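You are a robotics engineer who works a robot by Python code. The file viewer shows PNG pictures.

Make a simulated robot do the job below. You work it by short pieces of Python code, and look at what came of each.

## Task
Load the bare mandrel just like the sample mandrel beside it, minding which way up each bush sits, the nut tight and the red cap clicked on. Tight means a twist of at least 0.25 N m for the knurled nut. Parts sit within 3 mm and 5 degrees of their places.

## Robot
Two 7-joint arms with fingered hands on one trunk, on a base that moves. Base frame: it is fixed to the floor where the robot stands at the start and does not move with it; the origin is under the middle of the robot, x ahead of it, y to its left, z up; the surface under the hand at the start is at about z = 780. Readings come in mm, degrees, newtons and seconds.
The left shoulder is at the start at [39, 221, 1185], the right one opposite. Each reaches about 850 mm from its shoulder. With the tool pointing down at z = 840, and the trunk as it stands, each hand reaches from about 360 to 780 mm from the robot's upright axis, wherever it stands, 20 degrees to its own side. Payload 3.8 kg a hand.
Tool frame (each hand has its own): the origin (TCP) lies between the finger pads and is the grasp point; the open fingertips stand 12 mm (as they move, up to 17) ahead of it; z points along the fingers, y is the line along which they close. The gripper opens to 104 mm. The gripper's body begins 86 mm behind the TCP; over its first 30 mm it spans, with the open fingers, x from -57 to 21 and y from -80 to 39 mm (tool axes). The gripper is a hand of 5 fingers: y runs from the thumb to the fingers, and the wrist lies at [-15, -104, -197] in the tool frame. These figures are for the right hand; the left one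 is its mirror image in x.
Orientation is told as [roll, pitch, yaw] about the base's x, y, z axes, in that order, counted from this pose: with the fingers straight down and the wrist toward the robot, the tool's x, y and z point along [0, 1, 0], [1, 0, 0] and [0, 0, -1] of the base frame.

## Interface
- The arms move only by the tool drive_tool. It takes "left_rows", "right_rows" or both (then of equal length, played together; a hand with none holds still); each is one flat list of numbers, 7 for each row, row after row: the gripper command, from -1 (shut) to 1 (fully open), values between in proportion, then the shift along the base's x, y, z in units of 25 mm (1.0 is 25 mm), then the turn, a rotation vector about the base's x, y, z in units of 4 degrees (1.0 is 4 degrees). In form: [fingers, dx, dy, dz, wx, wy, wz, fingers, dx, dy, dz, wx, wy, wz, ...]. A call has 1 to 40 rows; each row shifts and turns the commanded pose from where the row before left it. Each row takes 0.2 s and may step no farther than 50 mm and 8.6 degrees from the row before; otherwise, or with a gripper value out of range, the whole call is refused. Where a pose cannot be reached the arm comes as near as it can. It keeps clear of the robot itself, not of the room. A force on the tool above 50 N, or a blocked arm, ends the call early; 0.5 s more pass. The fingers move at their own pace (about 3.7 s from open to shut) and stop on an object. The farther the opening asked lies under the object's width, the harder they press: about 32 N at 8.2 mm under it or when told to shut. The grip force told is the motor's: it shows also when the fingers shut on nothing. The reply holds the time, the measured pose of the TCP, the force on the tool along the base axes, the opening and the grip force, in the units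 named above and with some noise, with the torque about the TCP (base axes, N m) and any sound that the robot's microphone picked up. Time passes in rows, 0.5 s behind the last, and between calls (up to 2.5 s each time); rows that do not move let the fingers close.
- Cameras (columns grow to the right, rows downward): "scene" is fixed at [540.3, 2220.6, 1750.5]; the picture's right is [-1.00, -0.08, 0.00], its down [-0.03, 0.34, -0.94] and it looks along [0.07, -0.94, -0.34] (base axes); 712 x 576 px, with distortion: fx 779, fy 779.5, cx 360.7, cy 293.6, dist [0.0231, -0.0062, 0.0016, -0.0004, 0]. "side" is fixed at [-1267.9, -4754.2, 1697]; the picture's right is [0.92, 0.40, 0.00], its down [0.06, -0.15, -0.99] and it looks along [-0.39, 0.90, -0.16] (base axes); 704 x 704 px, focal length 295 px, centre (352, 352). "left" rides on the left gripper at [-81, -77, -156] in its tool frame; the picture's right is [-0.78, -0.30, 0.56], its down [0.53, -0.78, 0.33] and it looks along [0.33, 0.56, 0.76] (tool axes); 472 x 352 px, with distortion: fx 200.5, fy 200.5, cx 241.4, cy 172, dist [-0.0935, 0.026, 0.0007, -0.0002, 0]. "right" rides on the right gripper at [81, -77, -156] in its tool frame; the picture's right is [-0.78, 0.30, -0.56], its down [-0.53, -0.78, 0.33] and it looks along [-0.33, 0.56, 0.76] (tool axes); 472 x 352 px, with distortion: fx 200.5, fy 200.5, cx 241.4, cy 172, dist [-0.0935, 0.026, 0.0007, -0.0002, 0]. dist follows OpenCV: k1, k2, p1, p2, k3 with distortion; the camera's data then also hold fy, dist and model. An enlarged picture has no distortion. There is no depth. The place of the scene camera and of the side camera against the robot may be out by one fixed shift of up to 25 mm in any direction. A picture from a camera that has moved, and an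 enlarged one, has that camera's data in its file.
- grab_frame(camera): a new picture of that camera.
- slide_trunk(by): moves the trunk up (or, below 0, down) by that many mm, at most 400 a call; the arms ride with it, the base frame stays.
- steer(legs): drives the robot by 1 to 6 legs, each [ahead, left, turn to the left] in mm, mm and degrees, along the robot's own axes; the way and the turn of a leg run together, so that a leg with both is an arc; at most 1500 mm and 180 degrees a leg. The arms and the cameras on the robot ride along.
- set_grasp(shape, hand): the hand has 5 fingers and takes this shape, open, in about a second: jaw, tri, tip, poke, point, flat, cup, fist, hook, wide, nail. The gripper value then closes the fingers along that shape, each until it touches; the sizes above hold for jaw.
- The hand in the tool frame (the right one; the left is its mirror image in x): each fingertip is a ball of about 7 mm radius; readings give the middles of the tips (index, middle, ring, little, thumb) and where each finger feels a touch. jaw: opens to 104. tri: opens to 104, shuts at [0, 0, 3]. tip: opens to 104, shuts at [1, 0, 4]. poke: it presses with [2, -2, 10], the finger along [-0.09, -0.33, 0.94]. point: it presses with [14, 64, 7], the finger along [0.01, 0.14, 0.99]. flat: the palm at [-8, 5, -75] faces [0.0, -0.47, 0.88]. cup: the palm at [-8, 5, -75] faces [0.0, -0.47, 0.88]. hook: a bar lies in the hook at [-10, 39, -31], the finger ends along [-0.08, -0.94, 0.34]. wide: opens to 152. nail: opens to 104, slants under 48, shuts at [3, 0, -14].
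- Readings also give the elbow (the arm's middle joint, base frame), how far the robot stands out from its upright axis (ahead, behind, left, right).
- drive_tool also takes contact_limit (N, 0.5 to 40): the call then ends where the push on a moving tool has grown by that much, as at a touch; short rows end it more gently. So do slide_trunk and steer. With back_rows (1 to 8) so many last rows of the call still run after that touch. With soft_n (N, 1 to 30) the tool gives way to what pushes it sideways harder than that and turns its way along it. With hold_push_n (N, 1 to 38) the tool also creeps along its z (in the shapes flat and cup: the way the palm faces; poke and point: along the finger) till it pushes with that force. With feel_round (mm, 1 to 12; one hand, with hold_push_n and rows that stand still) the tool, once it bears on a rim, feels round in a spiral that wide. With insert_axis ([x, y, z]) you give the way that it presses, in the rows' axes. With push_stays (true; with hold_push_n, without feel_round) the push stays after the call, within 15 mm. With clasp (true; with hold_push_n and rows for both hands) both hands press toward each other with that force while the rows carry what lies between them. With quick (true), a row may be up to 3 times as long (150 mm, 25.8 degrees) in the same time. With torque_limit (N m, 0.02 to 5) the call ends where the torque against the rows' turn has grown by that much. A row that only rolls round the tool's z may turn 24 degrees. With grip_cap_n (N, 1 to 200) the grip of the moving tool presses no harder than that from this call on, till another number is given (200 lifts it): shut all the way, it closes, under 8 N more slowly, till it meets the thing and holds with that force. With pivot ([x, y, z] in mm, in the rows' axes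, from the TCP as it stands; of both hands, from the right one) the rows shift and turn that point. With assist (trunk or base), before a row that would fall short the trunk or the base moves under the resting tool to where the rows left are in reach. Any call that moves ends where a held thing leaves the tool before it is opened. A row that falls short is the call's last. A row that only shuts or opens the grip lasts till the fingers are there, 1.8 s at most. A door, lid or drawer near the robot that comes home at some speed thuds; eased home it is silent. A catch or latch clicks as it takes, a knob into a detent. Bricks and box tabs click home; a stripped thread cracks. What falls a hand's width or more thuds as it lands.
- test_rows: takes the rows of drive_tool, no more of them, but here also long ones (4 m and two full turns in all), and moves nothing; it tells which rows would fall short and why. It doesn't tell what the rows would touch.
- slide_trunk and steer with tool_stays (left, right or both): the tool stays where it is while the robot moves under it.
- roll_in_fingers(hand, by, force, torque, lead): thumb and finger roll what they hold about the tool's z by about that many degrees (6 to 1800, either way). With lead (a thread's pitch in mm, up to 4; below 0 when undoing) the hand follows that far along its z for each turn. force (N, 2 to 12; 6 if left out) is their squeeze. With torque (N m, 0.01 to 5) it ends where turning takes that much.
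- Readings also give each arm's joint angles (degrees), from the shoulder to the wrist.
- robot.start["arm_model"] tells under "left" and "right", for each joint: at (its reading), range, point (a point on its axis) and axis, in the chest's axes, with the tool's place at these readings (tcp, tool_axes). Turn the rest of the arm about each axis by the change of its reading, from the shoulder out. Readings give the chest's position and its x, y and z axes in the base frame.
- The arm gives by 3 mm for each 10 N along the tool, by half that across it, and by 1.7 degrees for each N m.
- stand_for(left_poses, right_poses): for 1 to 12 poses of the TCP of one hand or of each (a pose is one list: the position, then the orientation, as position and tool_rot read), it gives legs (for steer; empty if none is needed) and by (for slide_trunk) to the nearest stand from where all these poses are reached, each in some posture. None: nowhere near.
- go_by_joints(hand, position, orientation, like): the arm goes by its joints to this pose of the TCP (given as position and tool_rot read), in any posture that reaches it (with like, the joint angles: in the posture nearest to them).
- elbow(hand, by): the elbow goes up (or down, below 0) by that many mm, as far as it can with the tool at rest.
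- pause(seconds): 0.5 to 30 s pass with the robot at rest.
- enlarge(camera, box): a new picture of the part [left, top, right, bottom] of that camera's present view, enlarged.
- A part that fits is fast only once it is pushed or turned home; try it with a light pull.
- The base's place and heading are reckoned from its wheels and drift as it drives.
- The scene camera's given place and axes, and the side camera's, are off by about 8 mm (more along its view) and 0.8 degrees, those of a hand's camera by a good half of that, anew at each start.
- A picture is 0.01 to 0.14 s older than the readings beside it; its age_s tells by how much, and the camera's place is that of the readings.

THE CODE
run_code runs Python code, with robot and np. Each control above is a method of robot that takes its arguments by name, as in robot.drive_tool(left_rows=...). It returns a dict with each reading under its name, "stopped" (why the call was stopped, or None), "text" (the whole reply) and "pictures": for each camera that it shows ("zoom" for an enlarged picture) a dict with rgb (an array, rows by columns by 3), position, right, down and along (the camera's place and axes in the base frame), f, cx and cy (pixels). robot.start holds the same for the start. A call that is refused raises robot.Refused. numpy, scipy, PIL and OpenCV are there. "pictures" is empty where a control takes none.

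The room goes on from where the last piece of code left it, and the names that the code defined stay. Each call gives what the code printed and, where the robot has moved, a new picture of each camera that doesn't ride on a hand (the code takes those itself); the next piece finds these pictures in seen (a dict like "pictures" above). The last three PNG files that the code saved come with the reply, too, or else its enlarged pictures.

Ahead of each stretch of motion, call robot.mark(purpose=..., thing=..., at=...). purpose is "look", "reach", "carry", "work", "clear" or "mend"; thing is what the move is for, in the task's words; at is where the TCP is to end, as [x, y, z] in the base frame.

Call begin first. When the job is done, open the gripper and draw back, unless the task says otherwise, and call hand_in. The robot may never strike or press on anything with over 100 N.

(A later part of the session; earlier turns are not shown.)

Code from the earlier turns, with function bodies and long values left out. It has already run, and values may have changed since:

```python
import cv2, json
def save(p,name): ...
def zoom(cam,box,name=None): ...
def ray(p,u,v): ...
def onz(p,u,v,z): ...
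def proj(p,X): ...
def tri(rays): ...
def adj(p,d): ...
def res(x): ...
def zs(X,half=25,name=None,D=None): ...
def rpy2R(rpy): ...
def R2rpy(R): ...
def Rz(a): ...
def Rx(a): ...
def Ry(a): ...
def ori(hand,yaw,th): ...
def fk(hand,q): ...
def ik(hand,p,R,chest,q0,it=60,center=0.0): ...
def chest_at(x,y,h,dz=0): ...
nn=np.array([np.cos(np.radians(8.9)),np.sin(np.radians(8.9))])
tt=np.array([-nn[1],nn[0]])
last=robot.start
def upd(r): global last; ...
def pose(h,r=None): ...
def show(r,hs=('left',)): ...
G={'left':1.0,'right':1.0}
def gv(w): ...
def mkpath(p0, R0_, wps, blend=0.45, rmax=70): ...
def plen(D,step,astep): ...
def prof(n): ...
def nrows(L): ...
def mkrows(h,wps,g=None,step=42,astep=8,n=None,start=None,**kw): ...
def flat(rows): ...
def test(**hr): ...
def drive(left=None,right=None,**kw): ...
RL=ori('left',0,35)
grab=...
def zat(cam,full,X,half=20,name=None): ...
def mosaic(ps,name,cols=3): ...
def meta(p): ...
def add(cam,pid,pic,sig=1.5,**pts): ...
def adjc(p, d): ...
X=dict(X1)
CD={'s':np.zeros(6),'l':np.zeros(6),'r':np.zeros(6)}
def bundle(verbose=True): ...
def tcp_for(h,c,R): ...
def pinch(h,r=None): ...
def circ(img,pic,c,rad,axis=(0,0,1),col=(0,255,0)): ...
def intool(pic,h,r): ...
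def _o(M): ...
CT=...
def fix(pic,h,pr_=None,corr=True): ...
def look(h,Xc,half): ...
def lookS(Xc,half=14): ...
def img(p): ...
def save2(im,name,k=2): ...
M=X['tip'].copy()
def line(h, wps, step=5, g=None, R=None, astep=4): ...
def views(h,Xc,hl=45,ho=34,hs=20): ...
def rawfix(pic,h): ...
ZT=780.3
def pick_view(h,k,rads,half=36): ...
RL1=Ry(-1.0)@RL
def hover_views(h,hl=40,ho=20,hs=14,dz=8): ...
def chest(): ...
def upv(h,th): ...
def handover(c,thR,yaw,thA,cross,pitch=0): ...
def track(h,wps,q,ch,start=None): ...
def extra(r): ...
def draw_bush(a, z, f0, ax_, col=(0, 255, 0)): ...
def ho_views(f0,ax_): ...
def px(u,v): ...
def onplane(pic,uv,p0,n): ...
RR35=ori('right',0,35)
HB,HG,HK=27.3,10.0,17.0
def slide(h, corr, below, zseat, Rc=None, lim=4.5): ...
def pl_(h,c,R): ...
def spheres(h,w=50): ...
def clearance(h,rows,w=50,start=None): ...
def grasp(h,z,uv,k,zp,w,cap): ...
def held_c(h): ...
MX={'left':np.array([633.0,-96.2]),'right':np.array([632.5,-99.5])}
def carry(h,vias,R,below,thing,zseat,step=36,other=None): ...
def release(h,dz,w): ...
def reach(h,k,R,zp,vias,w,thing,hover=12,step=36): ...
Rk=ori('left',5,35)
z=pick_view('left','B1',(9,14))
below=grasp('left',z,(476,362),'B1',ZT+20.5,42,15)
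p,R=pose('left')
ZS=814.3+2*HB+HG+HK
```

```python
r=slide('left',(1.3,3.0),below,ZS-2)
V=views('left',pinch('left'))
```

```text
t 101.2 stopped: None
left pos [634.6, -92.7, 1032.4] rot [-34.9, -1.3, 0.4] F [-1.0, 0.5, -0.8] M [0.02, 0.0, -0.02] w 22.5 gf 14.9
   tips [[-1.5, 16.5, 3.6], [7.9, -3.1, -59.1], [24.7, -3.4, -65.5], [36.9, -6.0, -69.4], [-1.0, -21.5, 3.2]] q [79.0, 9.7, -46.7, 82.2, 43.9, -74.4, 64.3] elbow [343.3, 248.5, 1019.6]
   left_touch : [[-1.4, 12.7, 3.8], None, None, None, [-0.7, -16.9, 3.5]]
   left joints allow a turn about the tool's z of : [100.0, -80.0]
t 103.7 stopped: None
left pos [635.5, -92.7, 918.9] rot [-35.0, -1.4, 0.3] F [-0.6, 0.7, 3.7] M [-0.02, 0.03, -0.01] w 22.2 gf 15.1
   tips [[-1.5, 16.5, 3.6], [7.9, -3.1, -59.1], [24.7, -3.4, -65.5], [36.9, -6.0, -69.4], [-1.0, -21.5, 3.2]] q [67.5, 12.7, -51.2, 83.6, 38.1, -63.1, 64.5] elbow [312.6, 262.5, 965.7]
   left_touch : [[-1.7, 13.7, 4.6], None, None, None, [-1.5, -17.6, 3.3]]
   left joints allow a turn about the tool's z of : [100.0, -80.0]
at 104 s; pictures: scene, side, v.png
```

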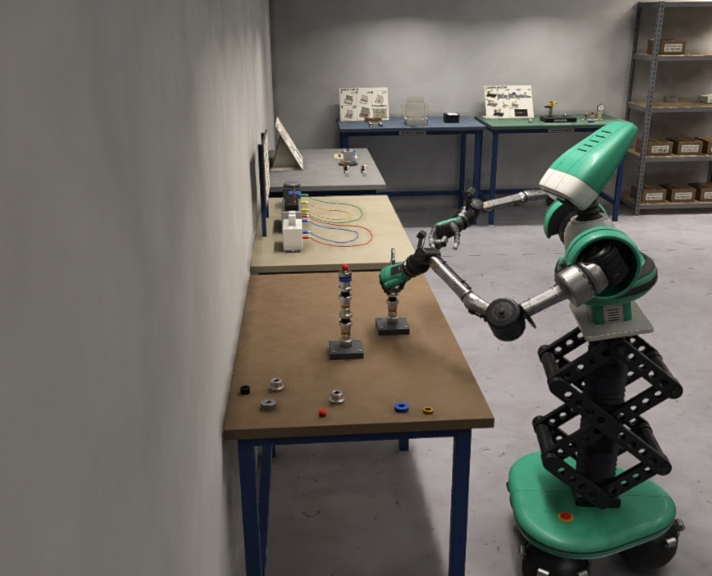

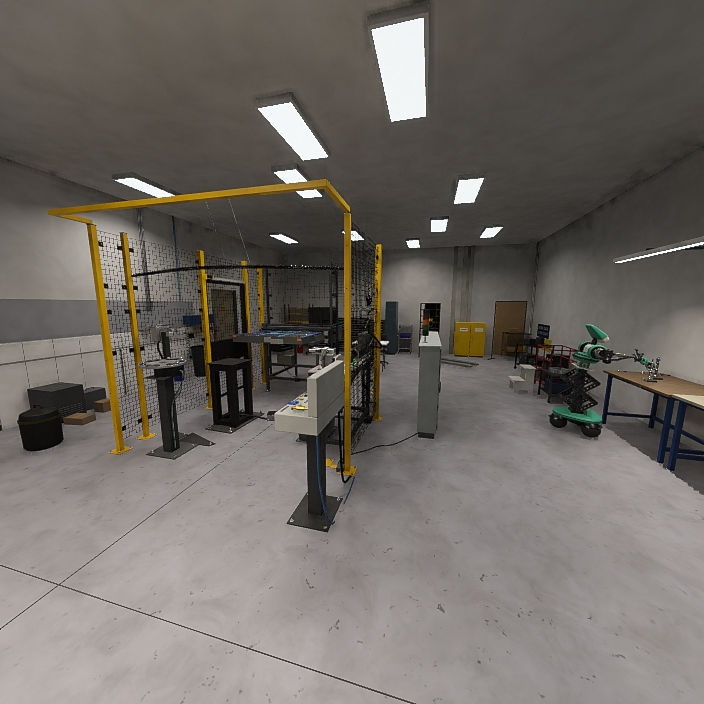

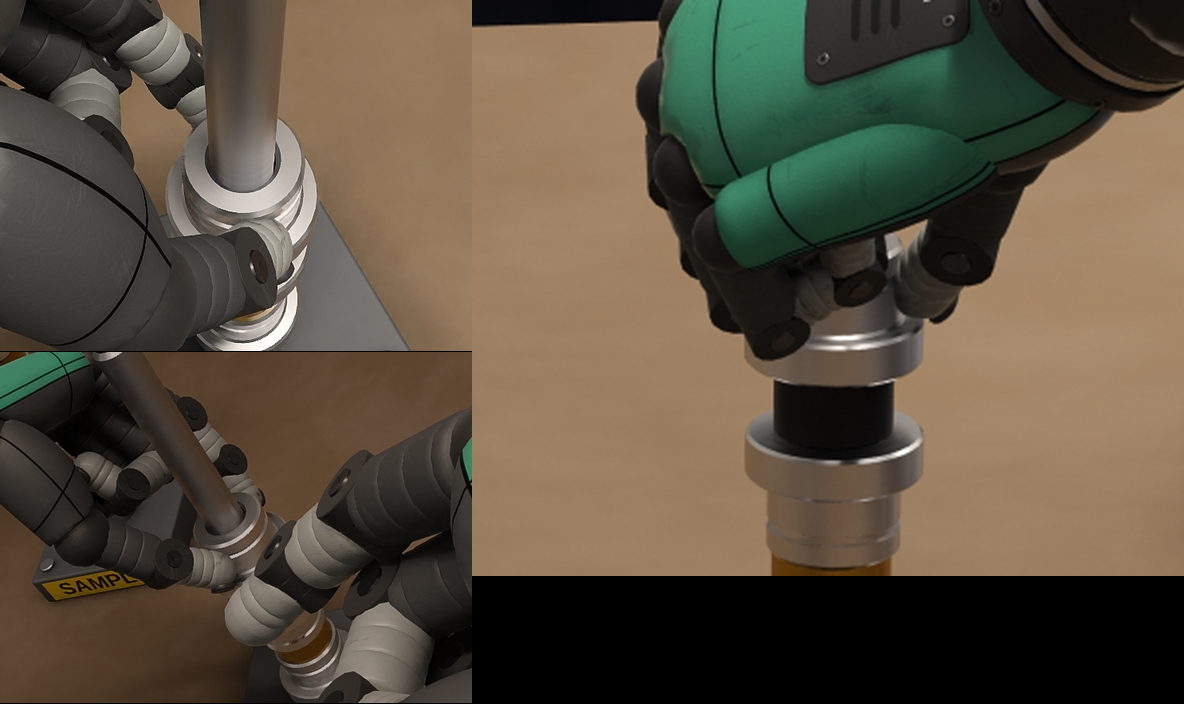

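```python
r=drive(left=[[gv(46),0,0,0,0,0,0]]); print(r['left_gripper_width'],extra(r))
p,R=pose('left'); Rk=ori('left',25,35)
reach('left','G2',Rk,ZT+8.5,lambda T:[(p+[-3,90,5],R),(T+[5,-20,80],Rk)],43,'second gold spacer',hover=9,step=42)
z=pick_view('left','G2',(9,13))
```

```text
44.8 [('left_mean force', [0.04, 0.12, 0.11]), ('right_mean force', [0.12, -0.2, -0.03])]
{'sample': 77, 'mandrel': -25, 'wall': 425, 'bench': 7} every row is in reach
t 110.1 stopped: None
left pos [517.3, 452.8, 797.4] rot [-34.9, -0.1, 24.5] F [-0.4, 0.2, -0.6] M [0.02, 0.01, 0.02] w 42.6 gf 0.0
   tips [[-0.3, 28.8, 3.7], [9.2, -4.0, -47.0], [25.1, -7.2, -55.5], [36.6, -8.5, -62.6], [0.4, -29.7, 3.4]] q [25.7, 94.0, -44.7, 96.4, 120.6, -13.0, 14.3] elbow [83.8, 513.2, 1114.1]
   left joints allow a turn about the tool's z of : [0.0, 0.0]
aim [517.31 452.21 791.23]
pred px*2 [472.88 343.69]
at 110 s; pictures: scene, side, a.png
```

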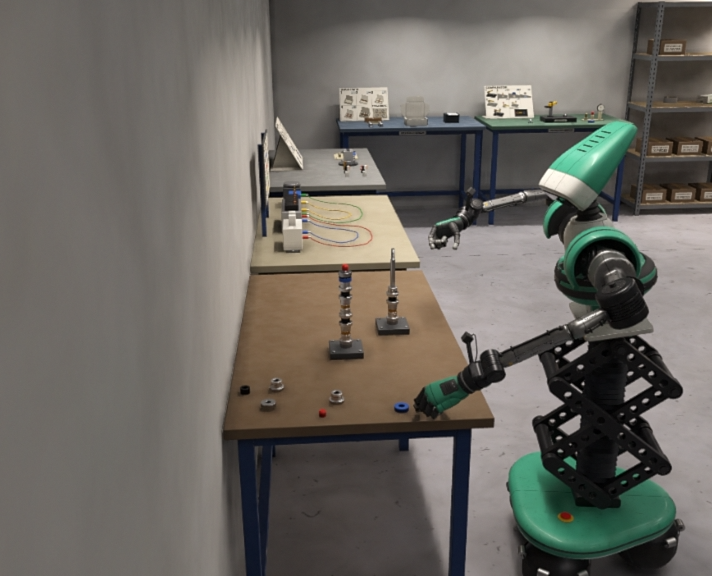

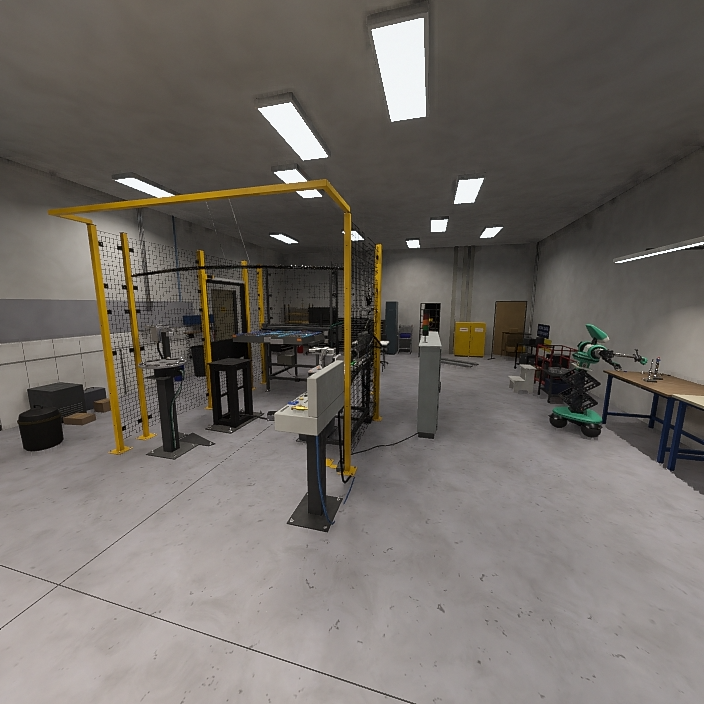

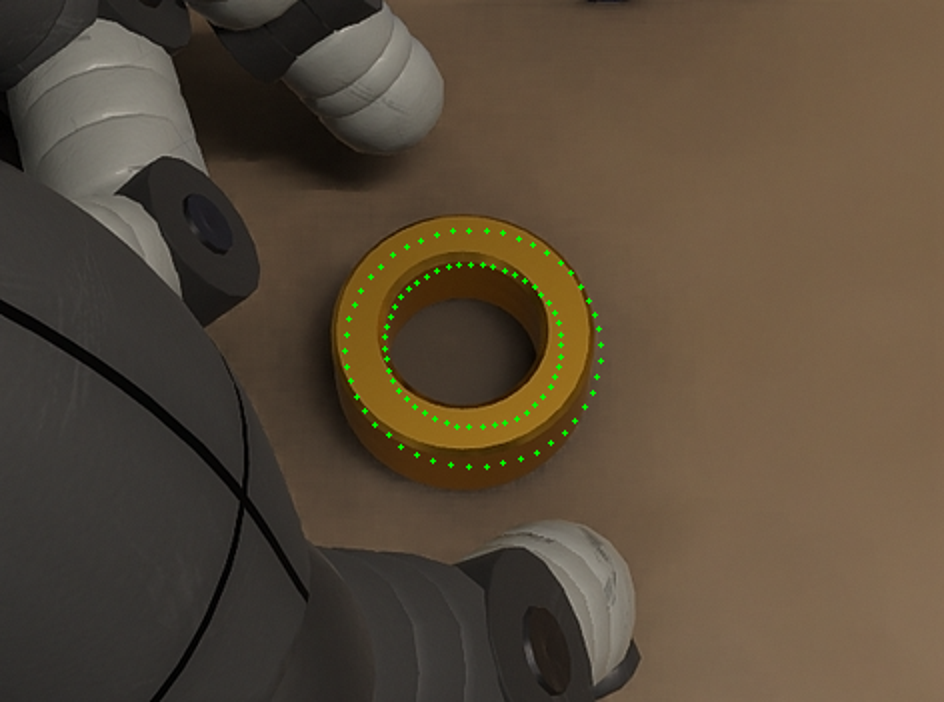

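```python
def grasp_low(h,z,uv,k,w,cap,press=1.0):
    c=onz(z,*px(*uv),X[k][2]); p,R=pose(h); c=c-R[:,1]*0.9
    d=np.r_[(c-pinch(h))[:2],0]; gap=pinch(h)[2]-(ZT+8.8); print('corr',d,'gap',gap)
    r=drive(**{h:line(h,[p+d-[0,0,gap*0.45],p+d-[0,0,gap+5]],step=2.5,g=gv(w))},contact_limit=2.5); show(r,(h,))
    assert r['stopped']
    z2=look(h,X[k],36); a=img(z2); circ(a,z2,np.r_[(pinch(h)+R[:,1]*0.9)[:2],X[k][2]],9,col=(255,0,0))
    r=drive(**{h:[[-1,0,0,-press/25,0,0,0],[-1,0,0,0,0,0,0]]},grip_cap_n=cap); show(r,(h,))
    return pose(h)[0][2]-ZT,a
below,a0=grasp_low('left',z,(463,329),'G2',38,8); print(below)
ZS=814.3+3*HB+HG+HK
robot.mark(purpose='carry',thing='second gold spacer',at=[634,-93,ZS+below])
p,R=pose('left')
r=drive(left=line('left',[p+[0,0,16]],step=8)); show(r)
zl=look('left',pinch('left'),36); zr=look('right',pinch('left'),8)
mosaic([a0,zl,zr],'a.png',3)
```

```text
corr [0.7  0.23 0.  ] gap 5.862911844164955
t 111.7 stopped: stopped in row 5 (left hand): the force on the tool changed by as much as was asked; the commanded pose now lies on the row's line, as far along as the tool got
left pos [516.8, 453.0, 791.9] rot [-34.9, 0.0, 24.5] F [0.2, 0.3, 0.5] M [0.0, 0.03, 0.0] w 36.4 gf 0.0
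   tips [[-0.1, 25.8, 4.0], [9.2, -4.0, -47.0], [25.1, -7.2, -55.5], [35.8, -8.1, -62.2], [0.3, -27.0, 2.5]] q [25.6, 93.1, -44.7, 95.7, 120.2, -13.1, 14.1] elbow [84.7, 514.5, 1109.9]
   left_touch : [None, None, None, None, [5.9, -29.3, 10.8]]
   left joints allow a turn about the tool's z of : [0.0, 0.0]
   stopped in row 5 (left hand) : the force on the tool changed by as much as was asked; the commanded pose now lies on the row's line, as far along as the tool got
t 112.6 stopped: None
left pos [518.1, 452.9, 792.8] rot [-34.9, -0.2, 24.5] F [0.7, 0.2, 3.7] M [0.02, -0.02, 0.01] w 17.1 gf 6.9
   tips [[-0.2, 16.4, 5.7], [9.2, -4.0, -47.0], [25.1, -7.2, -55.5], [35.8, -8.1, -62.2], [0.7, -20.6, 3.7]] q [25.6, 93.1, -44.7, 95.6, 120.3, -13.0, 13.9] elbow [84.7, 514.5, 1109.9]
   left_touch : [[2.8, 15.4, 8.1], None, None, None, [0.6, -17.2, 6.3]]
   left joints allow a turn about the tool's z of : [0.0, 0.0]
12.5
t 113.5 stopped: None
left pos [517.1, 451.8, 808.1] rot [-34.8, 0.0, 24.5] F [1.3, -0.8, -0.9] M [0.02, -0.04, 0.0] w 20.1 gf 3.7
   tips [[0.0, 16.8, 3.6], [9.5, -3.2, -54.7], [24.6, -7.5, -61.8], [35.5, -7.1, -68.1], [0.7, -20.6, 3.7]] q [25.8, 95.1, -44.1, 97.2, 119.7, -13.6, 16.1] elbow [79.0, 512.1, 1119.5]
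   left_touch : [[1.3, 11.7, 5.1], None, None, None, [-1.3, -15.1, 3.4]]
   left joints allow a turn about the tool's z of : [0.0, 0.0]
at 113 s; pictures: scene, side, a.png
```

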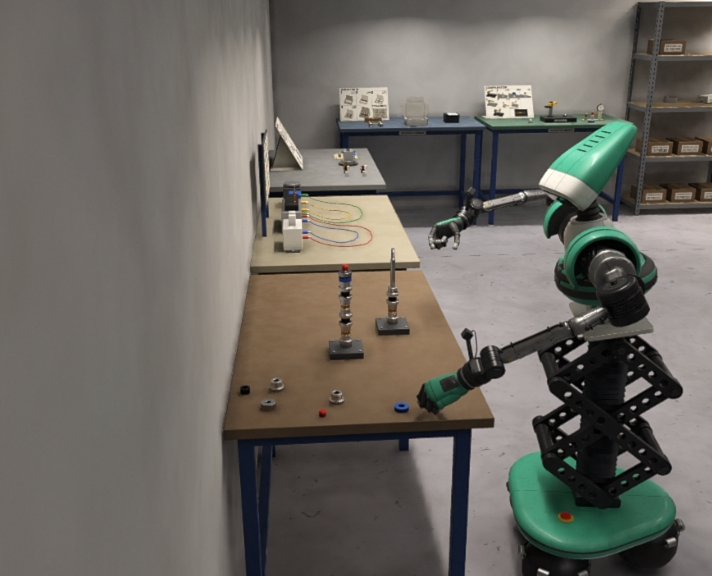

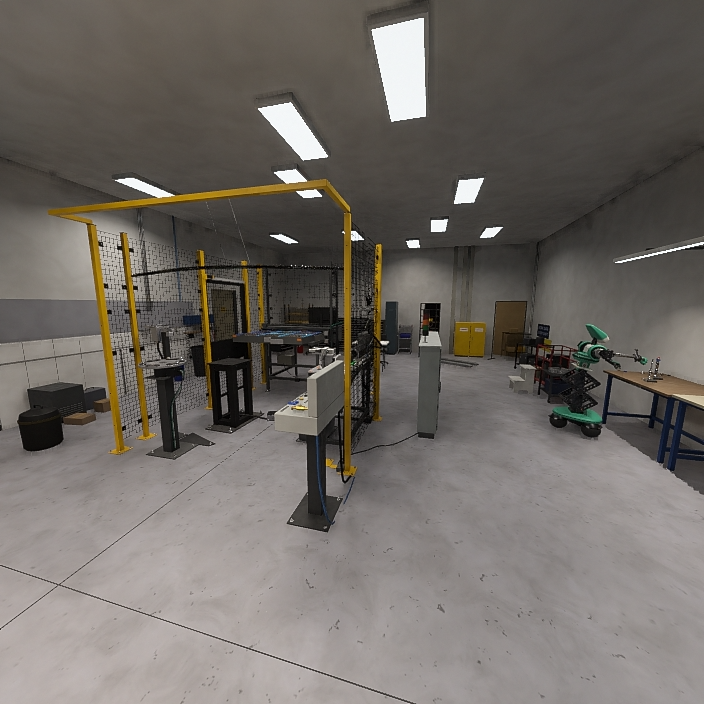

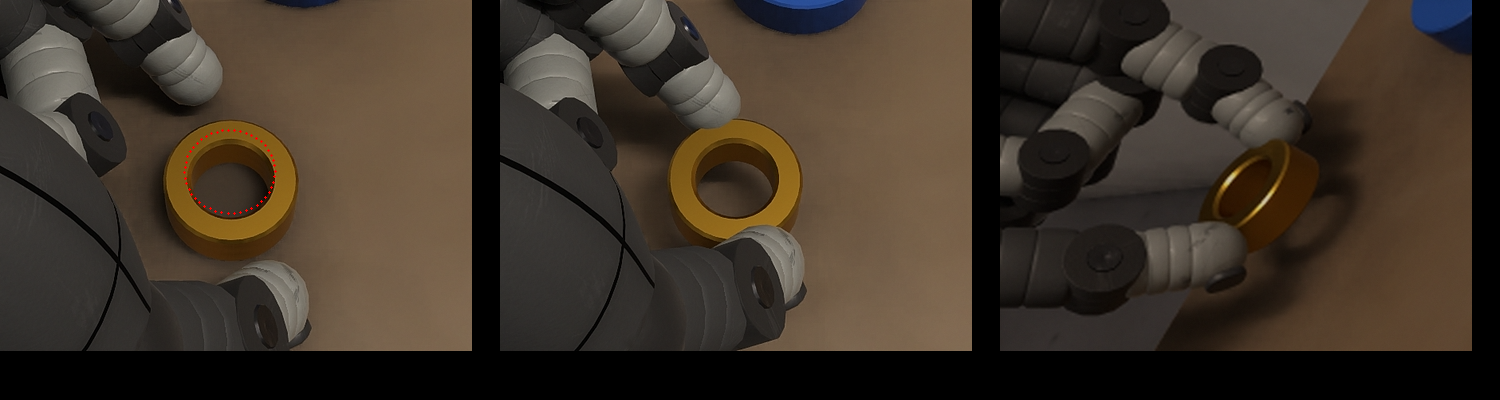

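```python
p,R=pose('left'); RL4=Ry(-4)@RL; MX['left']=np.array([633.2,-96.2])
carry('left',lambda T:[(p+[5,-20,90],R),(T+[-12,90,25],RL4)],RL4,below,'second gold spacer',ZS,step=36)
V=hover_views('left',dz=12)
```

```text
{'sample': 100, 'mandrel': -4, 'wall': 437, 'bench': 19} every row is in reach
t 118.5 stopped: None
left pos [634.7, -94.8, 1071.1] rot [-34.9, -4.1, 0.4] F [-0.3, -1.1, -1.2] M [0.02, 0.02, 0.0] w 20.3 gf 3.7
   tips [[0.0, 16.8, 3.6], [8.5, -3.1, -56.0], [25.0, -4.8, -64.0], [35.8, -6.4, -68.7], [-1.4, -20.2, 3.0]] q [86.2, 12.2, -51.4, 82.4, 48.4, -72.9, 67.5] elbow [350.5, 260.1, 1054.3]
   left_touch : [[0.1, 11.8, 3.9], None, None, None, [-1.3, -15.8, 4.1]]
   left joints allow a turn about the tool's z of : [100.0, -80.0]
aim [ 633.95  -93.57 1075.64]
px per mm for +x,+y: [-2.6  -7.53] [-8.43  2.39] +z [-0.16 -4.24]
px per mm for +x,+y: [ 4.23 -6.21] [-7.85  2.12] +z [-5.72 -8.73]
px per mm for +x,+y: [-5.04 -0.09] [-0.22  1.43] +z [ 0.04 -4.85]
at 118 s; pictures: scene, side, a.png, b.png, c.png
```

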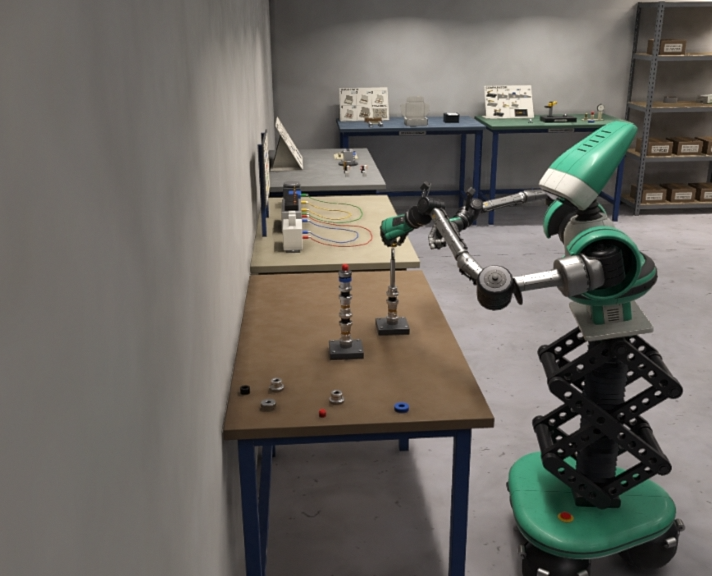

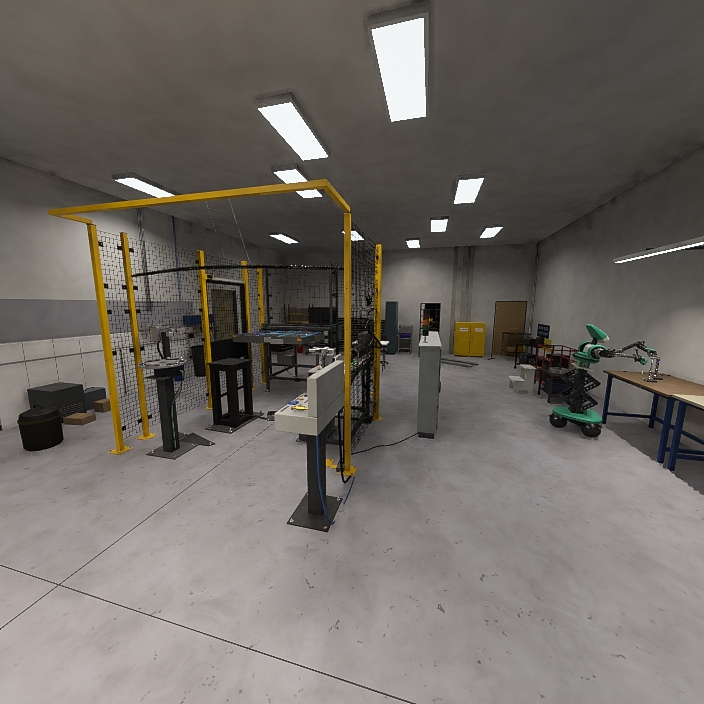

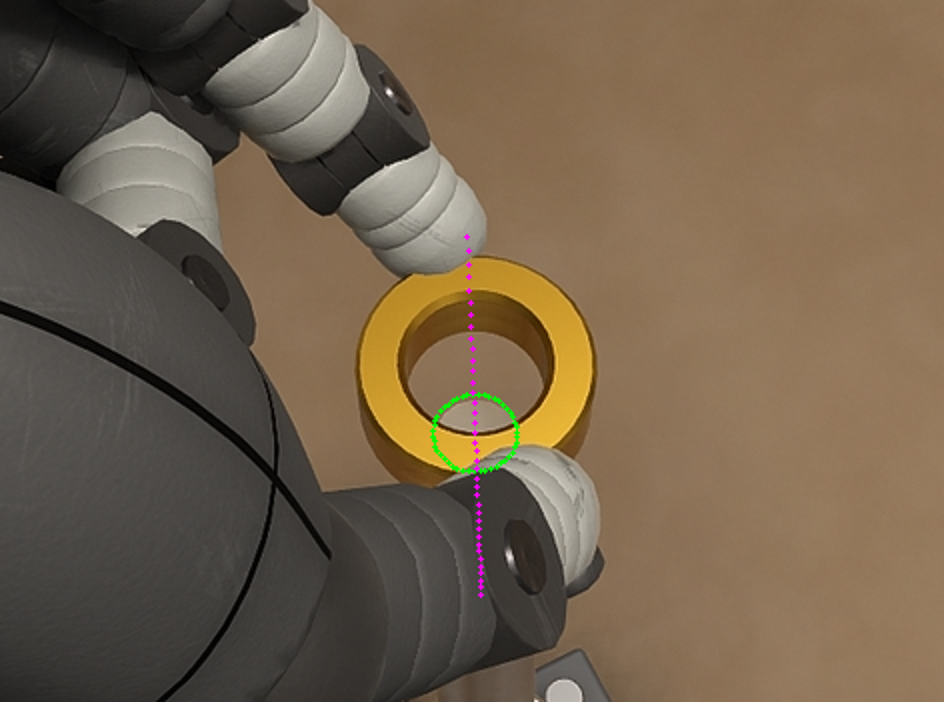

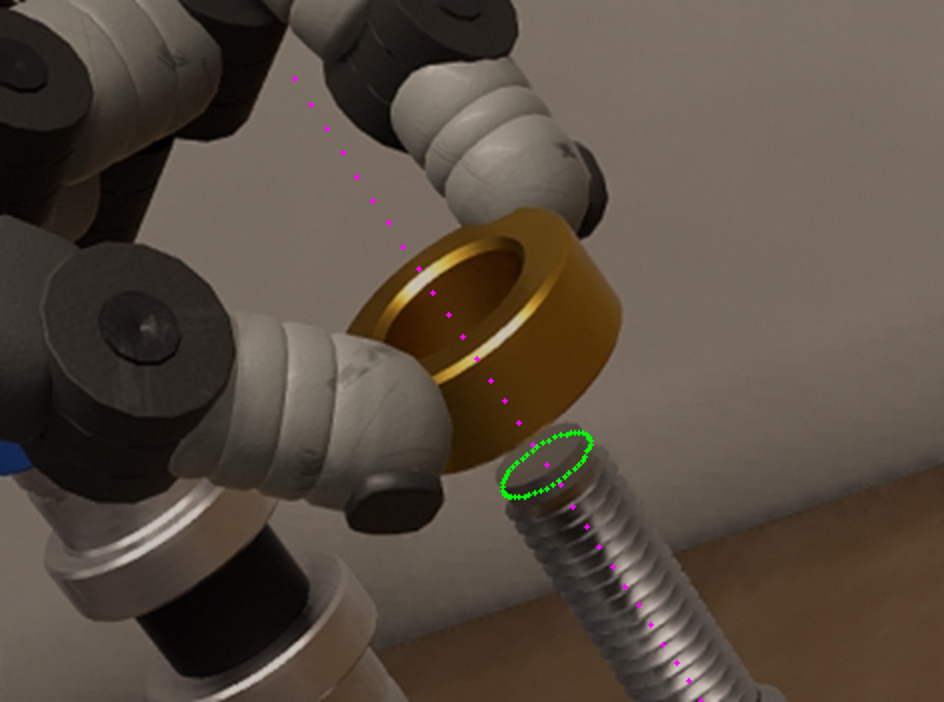

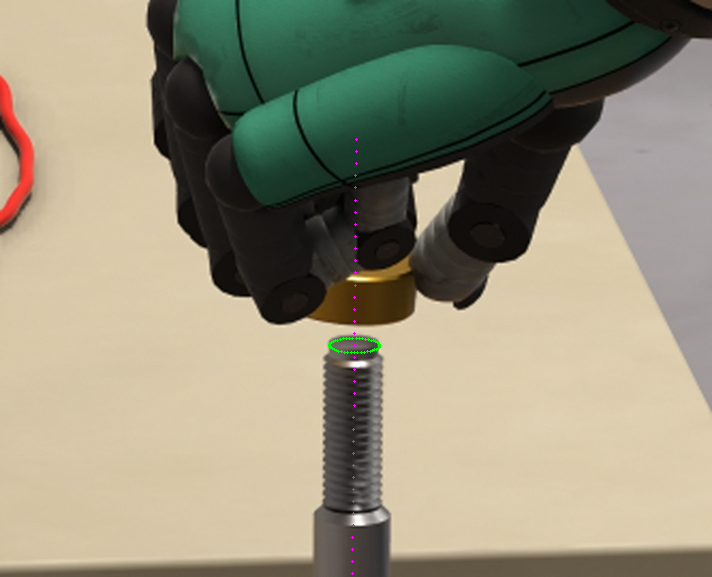

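```python
r=slide('left',(-1.1,0.6),12.0,ZS-1.5,lim=4)
V=views('left',pinch('left'))
```

```text
t 121.2 stopped: None
left pos [632.4, -91.1, 1025.8] rot [-35.0, -4.1, 0.4] F [0.6, 0.3, 1.8] M [-0.03, 0.03, 0.01] w 20.3 gf 3.4
   tips [[0.0, 16.8, 3.6], [8.5, -3.1, -56.0], [24.5, -6.6, -62.3], [36.3, -8.0, -68.3], [-1.2, -18.1, 2.6]] q [80.6, 14.3, -52.8, 85.8, 45.4, -69.6, 68.5] elbow [339.6, 273.5, 1026.3]
   left_touch : [[0.0, 11.6, 5.2], None, None, None, [1.9, -14.1, 7.4]]
   left joints allow a turn about the tool's z of : [100.0, -80.0]
t 123.5 stopped: None
left pos [631.9, -92.1, 934.8] rot [-35.0, -4.2, 0.4] F [1.7, 1.1, 3.7] M [-0.03, 0.0, 0.03] w 18.5 gf 8.0
   tips [[-0.3, 18.1, 5.5], [7.7, -2.2, -58.4], [24.9, -5.1, -64.6], [36.7, -6.5, -69.7], [-1.2, -18.1, 2.6]] q [71.8, 16.5, -56.9, 86.8, 39.6, -60.8, 69.7] elbow [322.8, 280.9, 984.3]
   left_touch : [[0.7, 13.7, 4.1], None, None, None, [-0.7, -13.1, 3.0]]
   left joints allow a turn about the tool's z of : [100.0, -90.0]
at 123 s; pictures: scene, side, v.png
```

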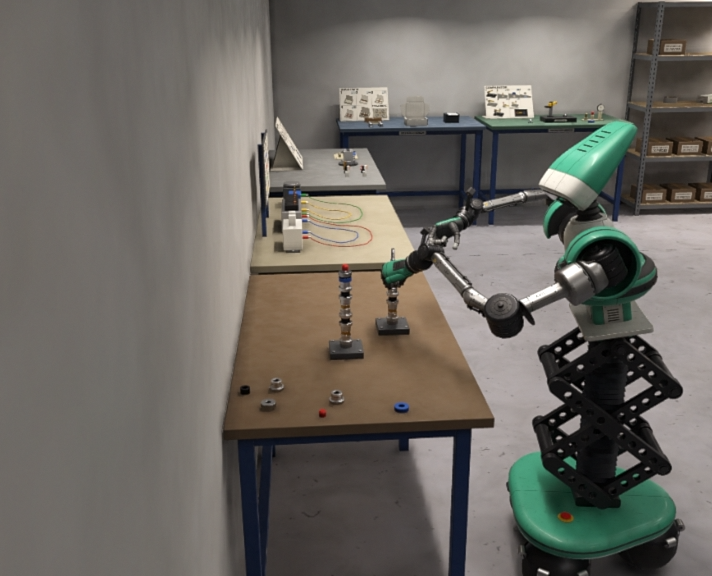

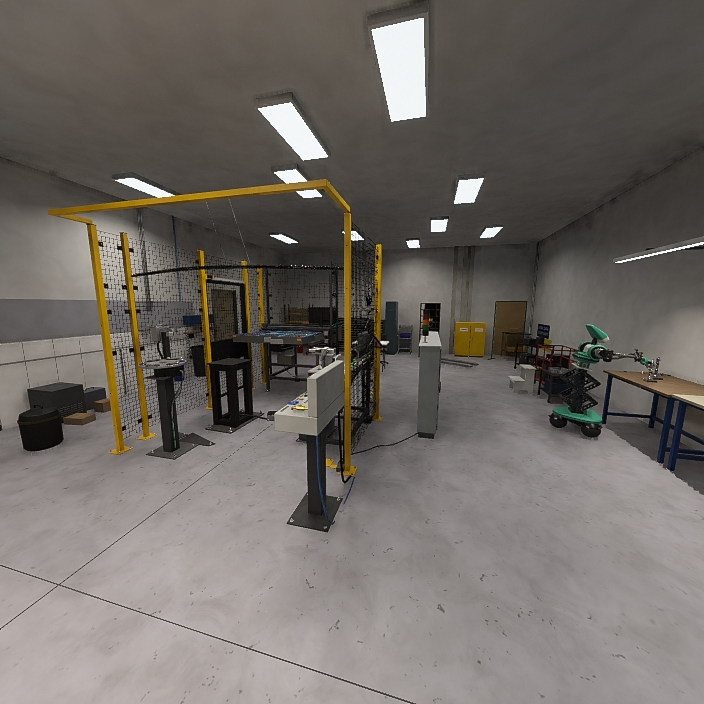

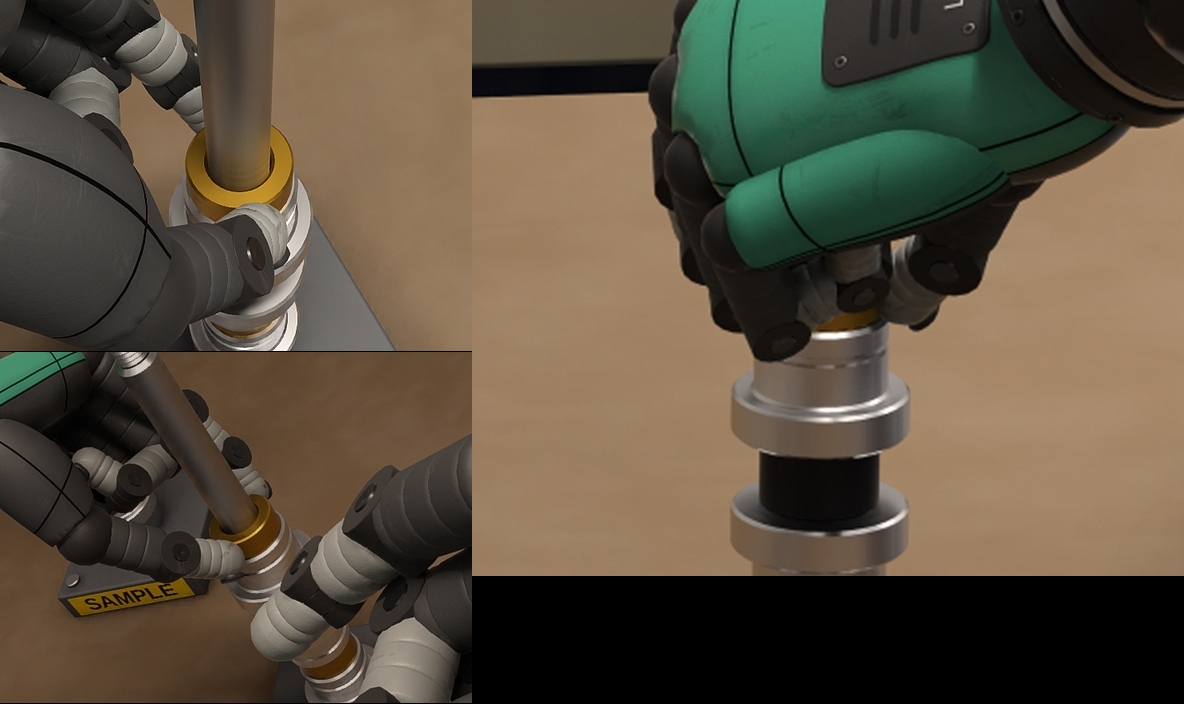

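```python
cp,cR=chest(); rx=np.array(last['robot x, y, heading']); off=cp-np.r_[rx[:2],0]; print(rx,off)
def chest2(x,y,h): return np.array([x,y,0])+Rz(h)@off, Rz(h)@cR
def wd(h,c,R,ch):
    w=tcp_for(h,c,R)+R@[15 if h=='left' else -15,-104,-197]; s=ch[0]+ch[1]@[39.7,221 if h=='left' else -221,0]; return round(np.linalg.norm(w-s))
for n_,t_,hd in((170,0,-15),(170,0,-22),(180,10,-20),(170,-20,-28)):
    xy=n_*nn+t_*tt; ch=chest2(*xy,hd)
    print((n_,t_,hd),xy.round(),{k:wd('left',np.r_[X[k][:2],790],ori('left',yw,th),ch) for k,yw,th in(('K2',45,35),('B5',30,35),('nut',30,0),('cap',25,0),('Blue',10,35),('B4',15,0))},
      'Lm',wd('left',M+[0,0,25],ori('left',-20,35),ch),wd('left',M+[0,0,10],ori('left',-25,0),ch),'Rm',wd('right',M+[0,0,35],ori('right',-15,35),ch))
p,R=pose('left'); Rk=ori('left',20,0); T=tcp_for('left',np.r_[X['B4'][:2],800],Rk)
print(test(left=mkrows('left',[(p+[0,90,5],R),(T+[-20,-20,70],Rk),(T,Rk)])))
t1=zoom('scene',[460,240,712,560],'t1.png'); t1c=adjc(t1,CD['s']); 
a=img(t1)
for x_ in (100,150,200):
    for z_ in range(400,950,50):
        u,v=proj(t1c,[x_,0,z_]); cv2.circle(a,(int(u),int(v)),2,(255,255,0) if z_%100 else (255,0,0),-1)
save2(a,'t1.png',1)
```

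```text
[ 3.3 -2.7  0. ] [  21.1    2.4 1116.2]
(170, 0, -15) [168.  26.] {'K2': 608, 'B5': 548, 'nut': 592, 'cap': 477, 'Blue': 402, 'B4': 424} Lm 362 403 Rm 357
(170, 0, -22) [168.  26.] {'K2': 591, 'B5': 533, 'nut': 576, 'cap': 465, 'Blue': 405, 'B4': 410} Lm 335 378 Rm 382
(180, 10, -20) [176.  38.] {'K2': 584, 'B5': 525, 'nut': 569, 'cap': 455, 'Blue': 391, 'B4': 402} Lm 341 387 Rm 367
(170, -20, -28) [171.   7.] {'K2': 583, 'B5': 528, 'nut': 570, 'cap': 468, 'Blue': 428, 'B4': 410} Lm 303 341 Rm 402
left hand would fall short: row 16 (row 16: the arm is stretched; short by 6.0 mm and 0.0 degrees; the last pose is in reach with the trunk moved by -100.0 mm; with assist the robot looks for a place from which the rows are in reach)
left fingertips at the last pose, as now bent (base frame): [[775.0, 415.0, 796.0], [754.0, 415.0, 860.0], [745.0, 430.0, 866.0], [740.0, 441.0, 871.0], [741.0, 401.0, 798.0]]
at 123 s; pictures: scene, side, t1.png
```

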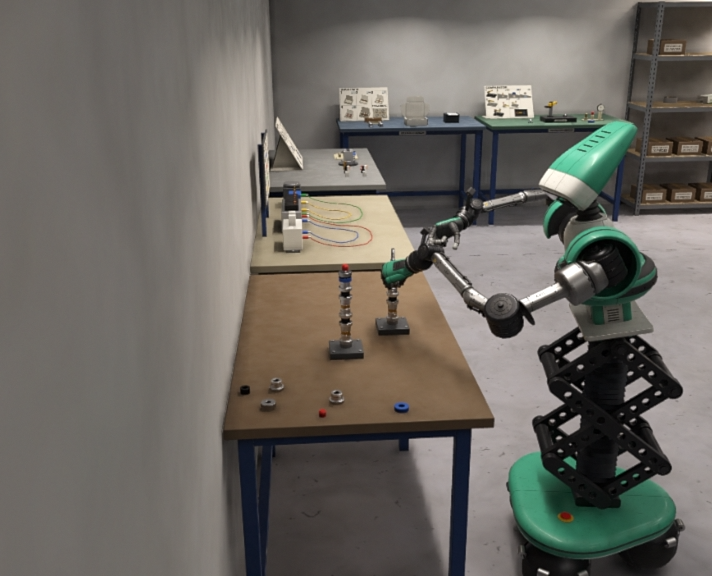

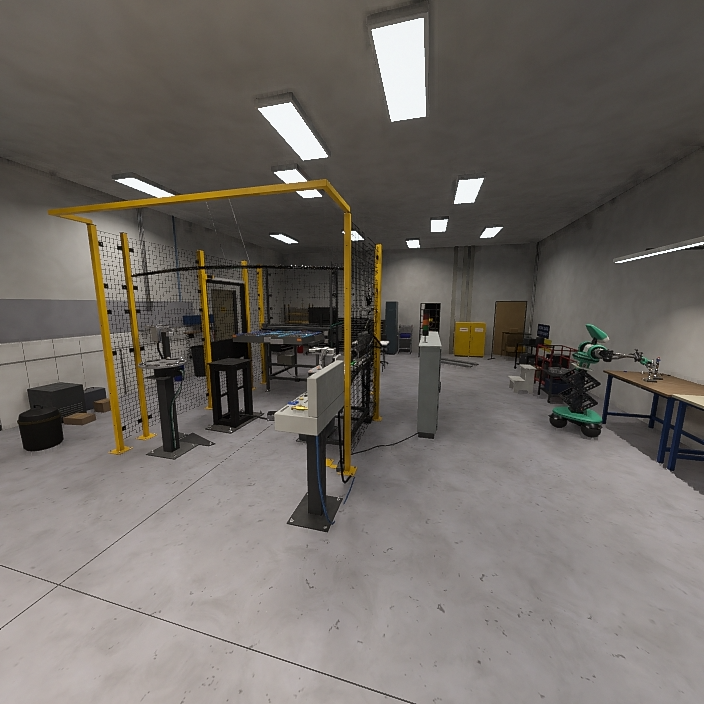

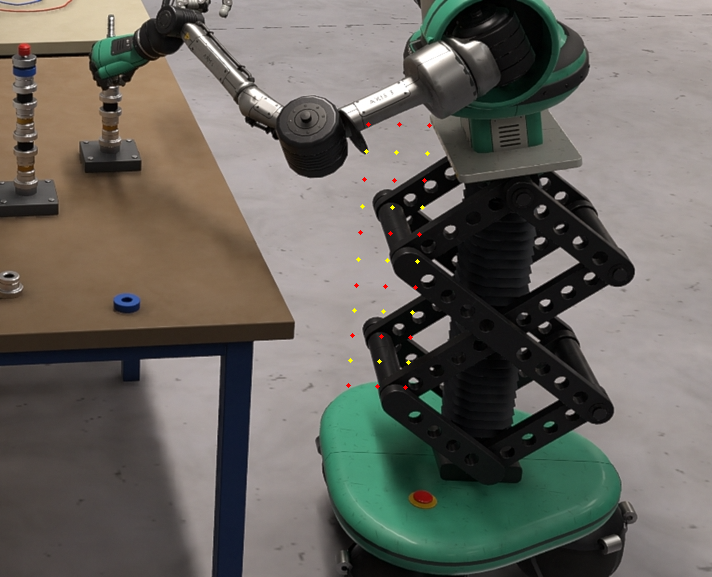

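```python
p,R=pose('left')
for thA,yw in((-20,-10),(-25,-15),(10,35),(15,40)):
    Rk=ori('left',yw,thA); T=tcp_for('left',np.r_[X['B4'][:2],797],Rk)+[3,0,0]
    L,Rr,ax=handover([505,-40,1110],90,0,thA,50)
    r1_=mkrows('left',[(p+[0,90,5],R),(T+[-30,-20,70],Rk),(T,Rk)],step=60); r2_=mkrows('left',[(T+[-10,0,70],Rk),L],start=(T,Rk),step=60,astep=10)
    print(thA,wd('left',np.r_[X['B4'][:2],800],Rk,chest()),test(left=np.vstack([r1_,r2_])).split('\nleft fingertips')[0],clearance('left',np.vstack([r1_,r2_])))
print(test(right=mkrows('right',[Rr,(np.array([625,-100,1128.]),ori('right',0,42)),(np.array([632,-100,1088.]),RR35),(np.array([632,-100,955.]),RR35)])))
```

```text
-20 614 every row is in reach {'sample': 36, 'mandrel': -23, 'wall': 240, 'bench': 8}
-25 607 every row is in reach {'sample': 36, 'mandrel': -23, 'wall': 243, 'bench': 8}
10 615 every row is in reach {'sample': 41, 'mandrel': -23, 'wall': 236, 'bench': 7}
15 609 every row is in reach {'sample': 42, 'mandrel': -23, 'wall': 240, 'bench': 7}
every row is in reach
right fingertips at the last pose, as now bent (base frame): [[667.0, -98.0, 951.0], [629.0, -135.0, 987.0], [625.0, -153.0, 985.0], [623.0, -165.0, 984.0], [596.0, -98.0, 951.0]]
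at 123 s; pictures: scene, side
```

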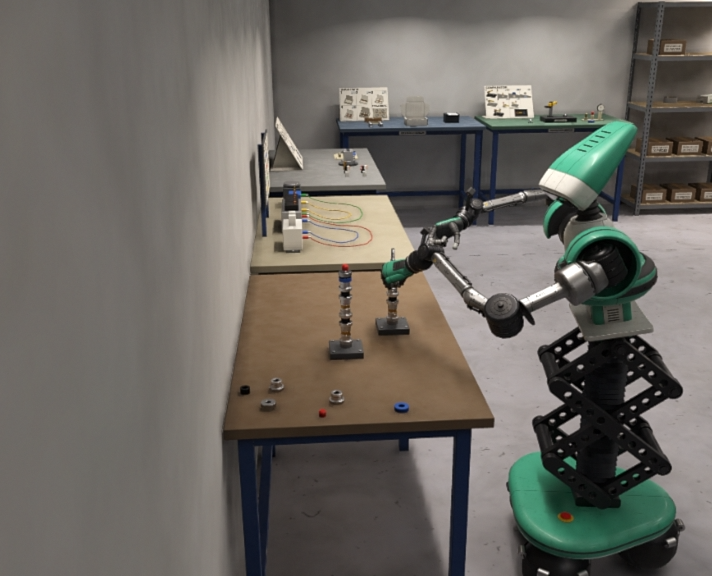

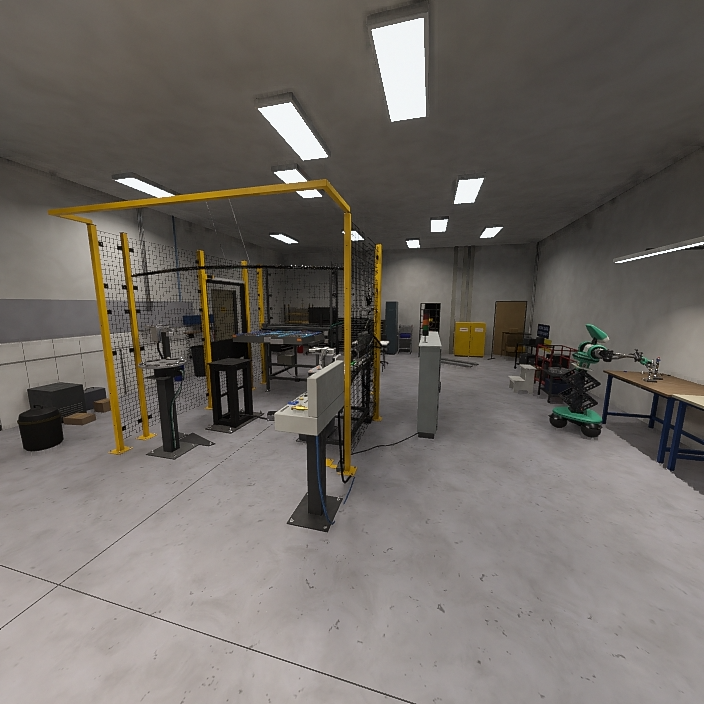

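```python
r=drive(left=[[gv(46),0,0,0,0,0,0]]); print(r['left_gripper_width'],extra(r))
p,R=pose('left'); THA=-25; Rk=ori('left',-15,THA)
reach('left','B4',Rk,ZT+20.5,lambda T:[(p+[-3,80,5],R),(np.array([635,200,915.]),ori('left',-8,5)),(T+[-25,-20,70],Rk)],50,'fourth bush',hover=14,step=42)
z=pick_view('left','B4',(9,14))
save(lookS(np.r_[M[:2],885],30),'b.png')
```

```text
46.2 [('left_mean force', [0.36, 0.03, 0.65]), ('right_mean force', [0.04, 0.02, 0.04])]
{'sample': 60, 'mandrel': -25, 'wall': 246, 'bench': 25} every row is in reach
t 129.1 stopped: None
left pos [755.1, 407.8, 818.0] rot [24.7, 0.4, -14.7] F [0.7, -0.2, 0.4] M [0.0, 0.0, -0.04] w 49.3 gf 0.1
   tips [[0.4, 32.8, 4.2], [9.3, -4.5, -46.5], [25.5, -7.4, -54.4], [36.9, -7.6, -61.6], [-0.2, -33.4, 2.8]] q [79.5, 32.8, -59.7, 40.0, 48.5, -47.1, -13.6] elbow [310.9, 356.1, 1028.9]
   left joints allow a turn about the tool's z of : [10.0, -70.0]
aim [757.9  408.05 804.44]
pred px*2 [469.29 342.46]
at 129 s; pictures: scene, side, a.png, b.png
```

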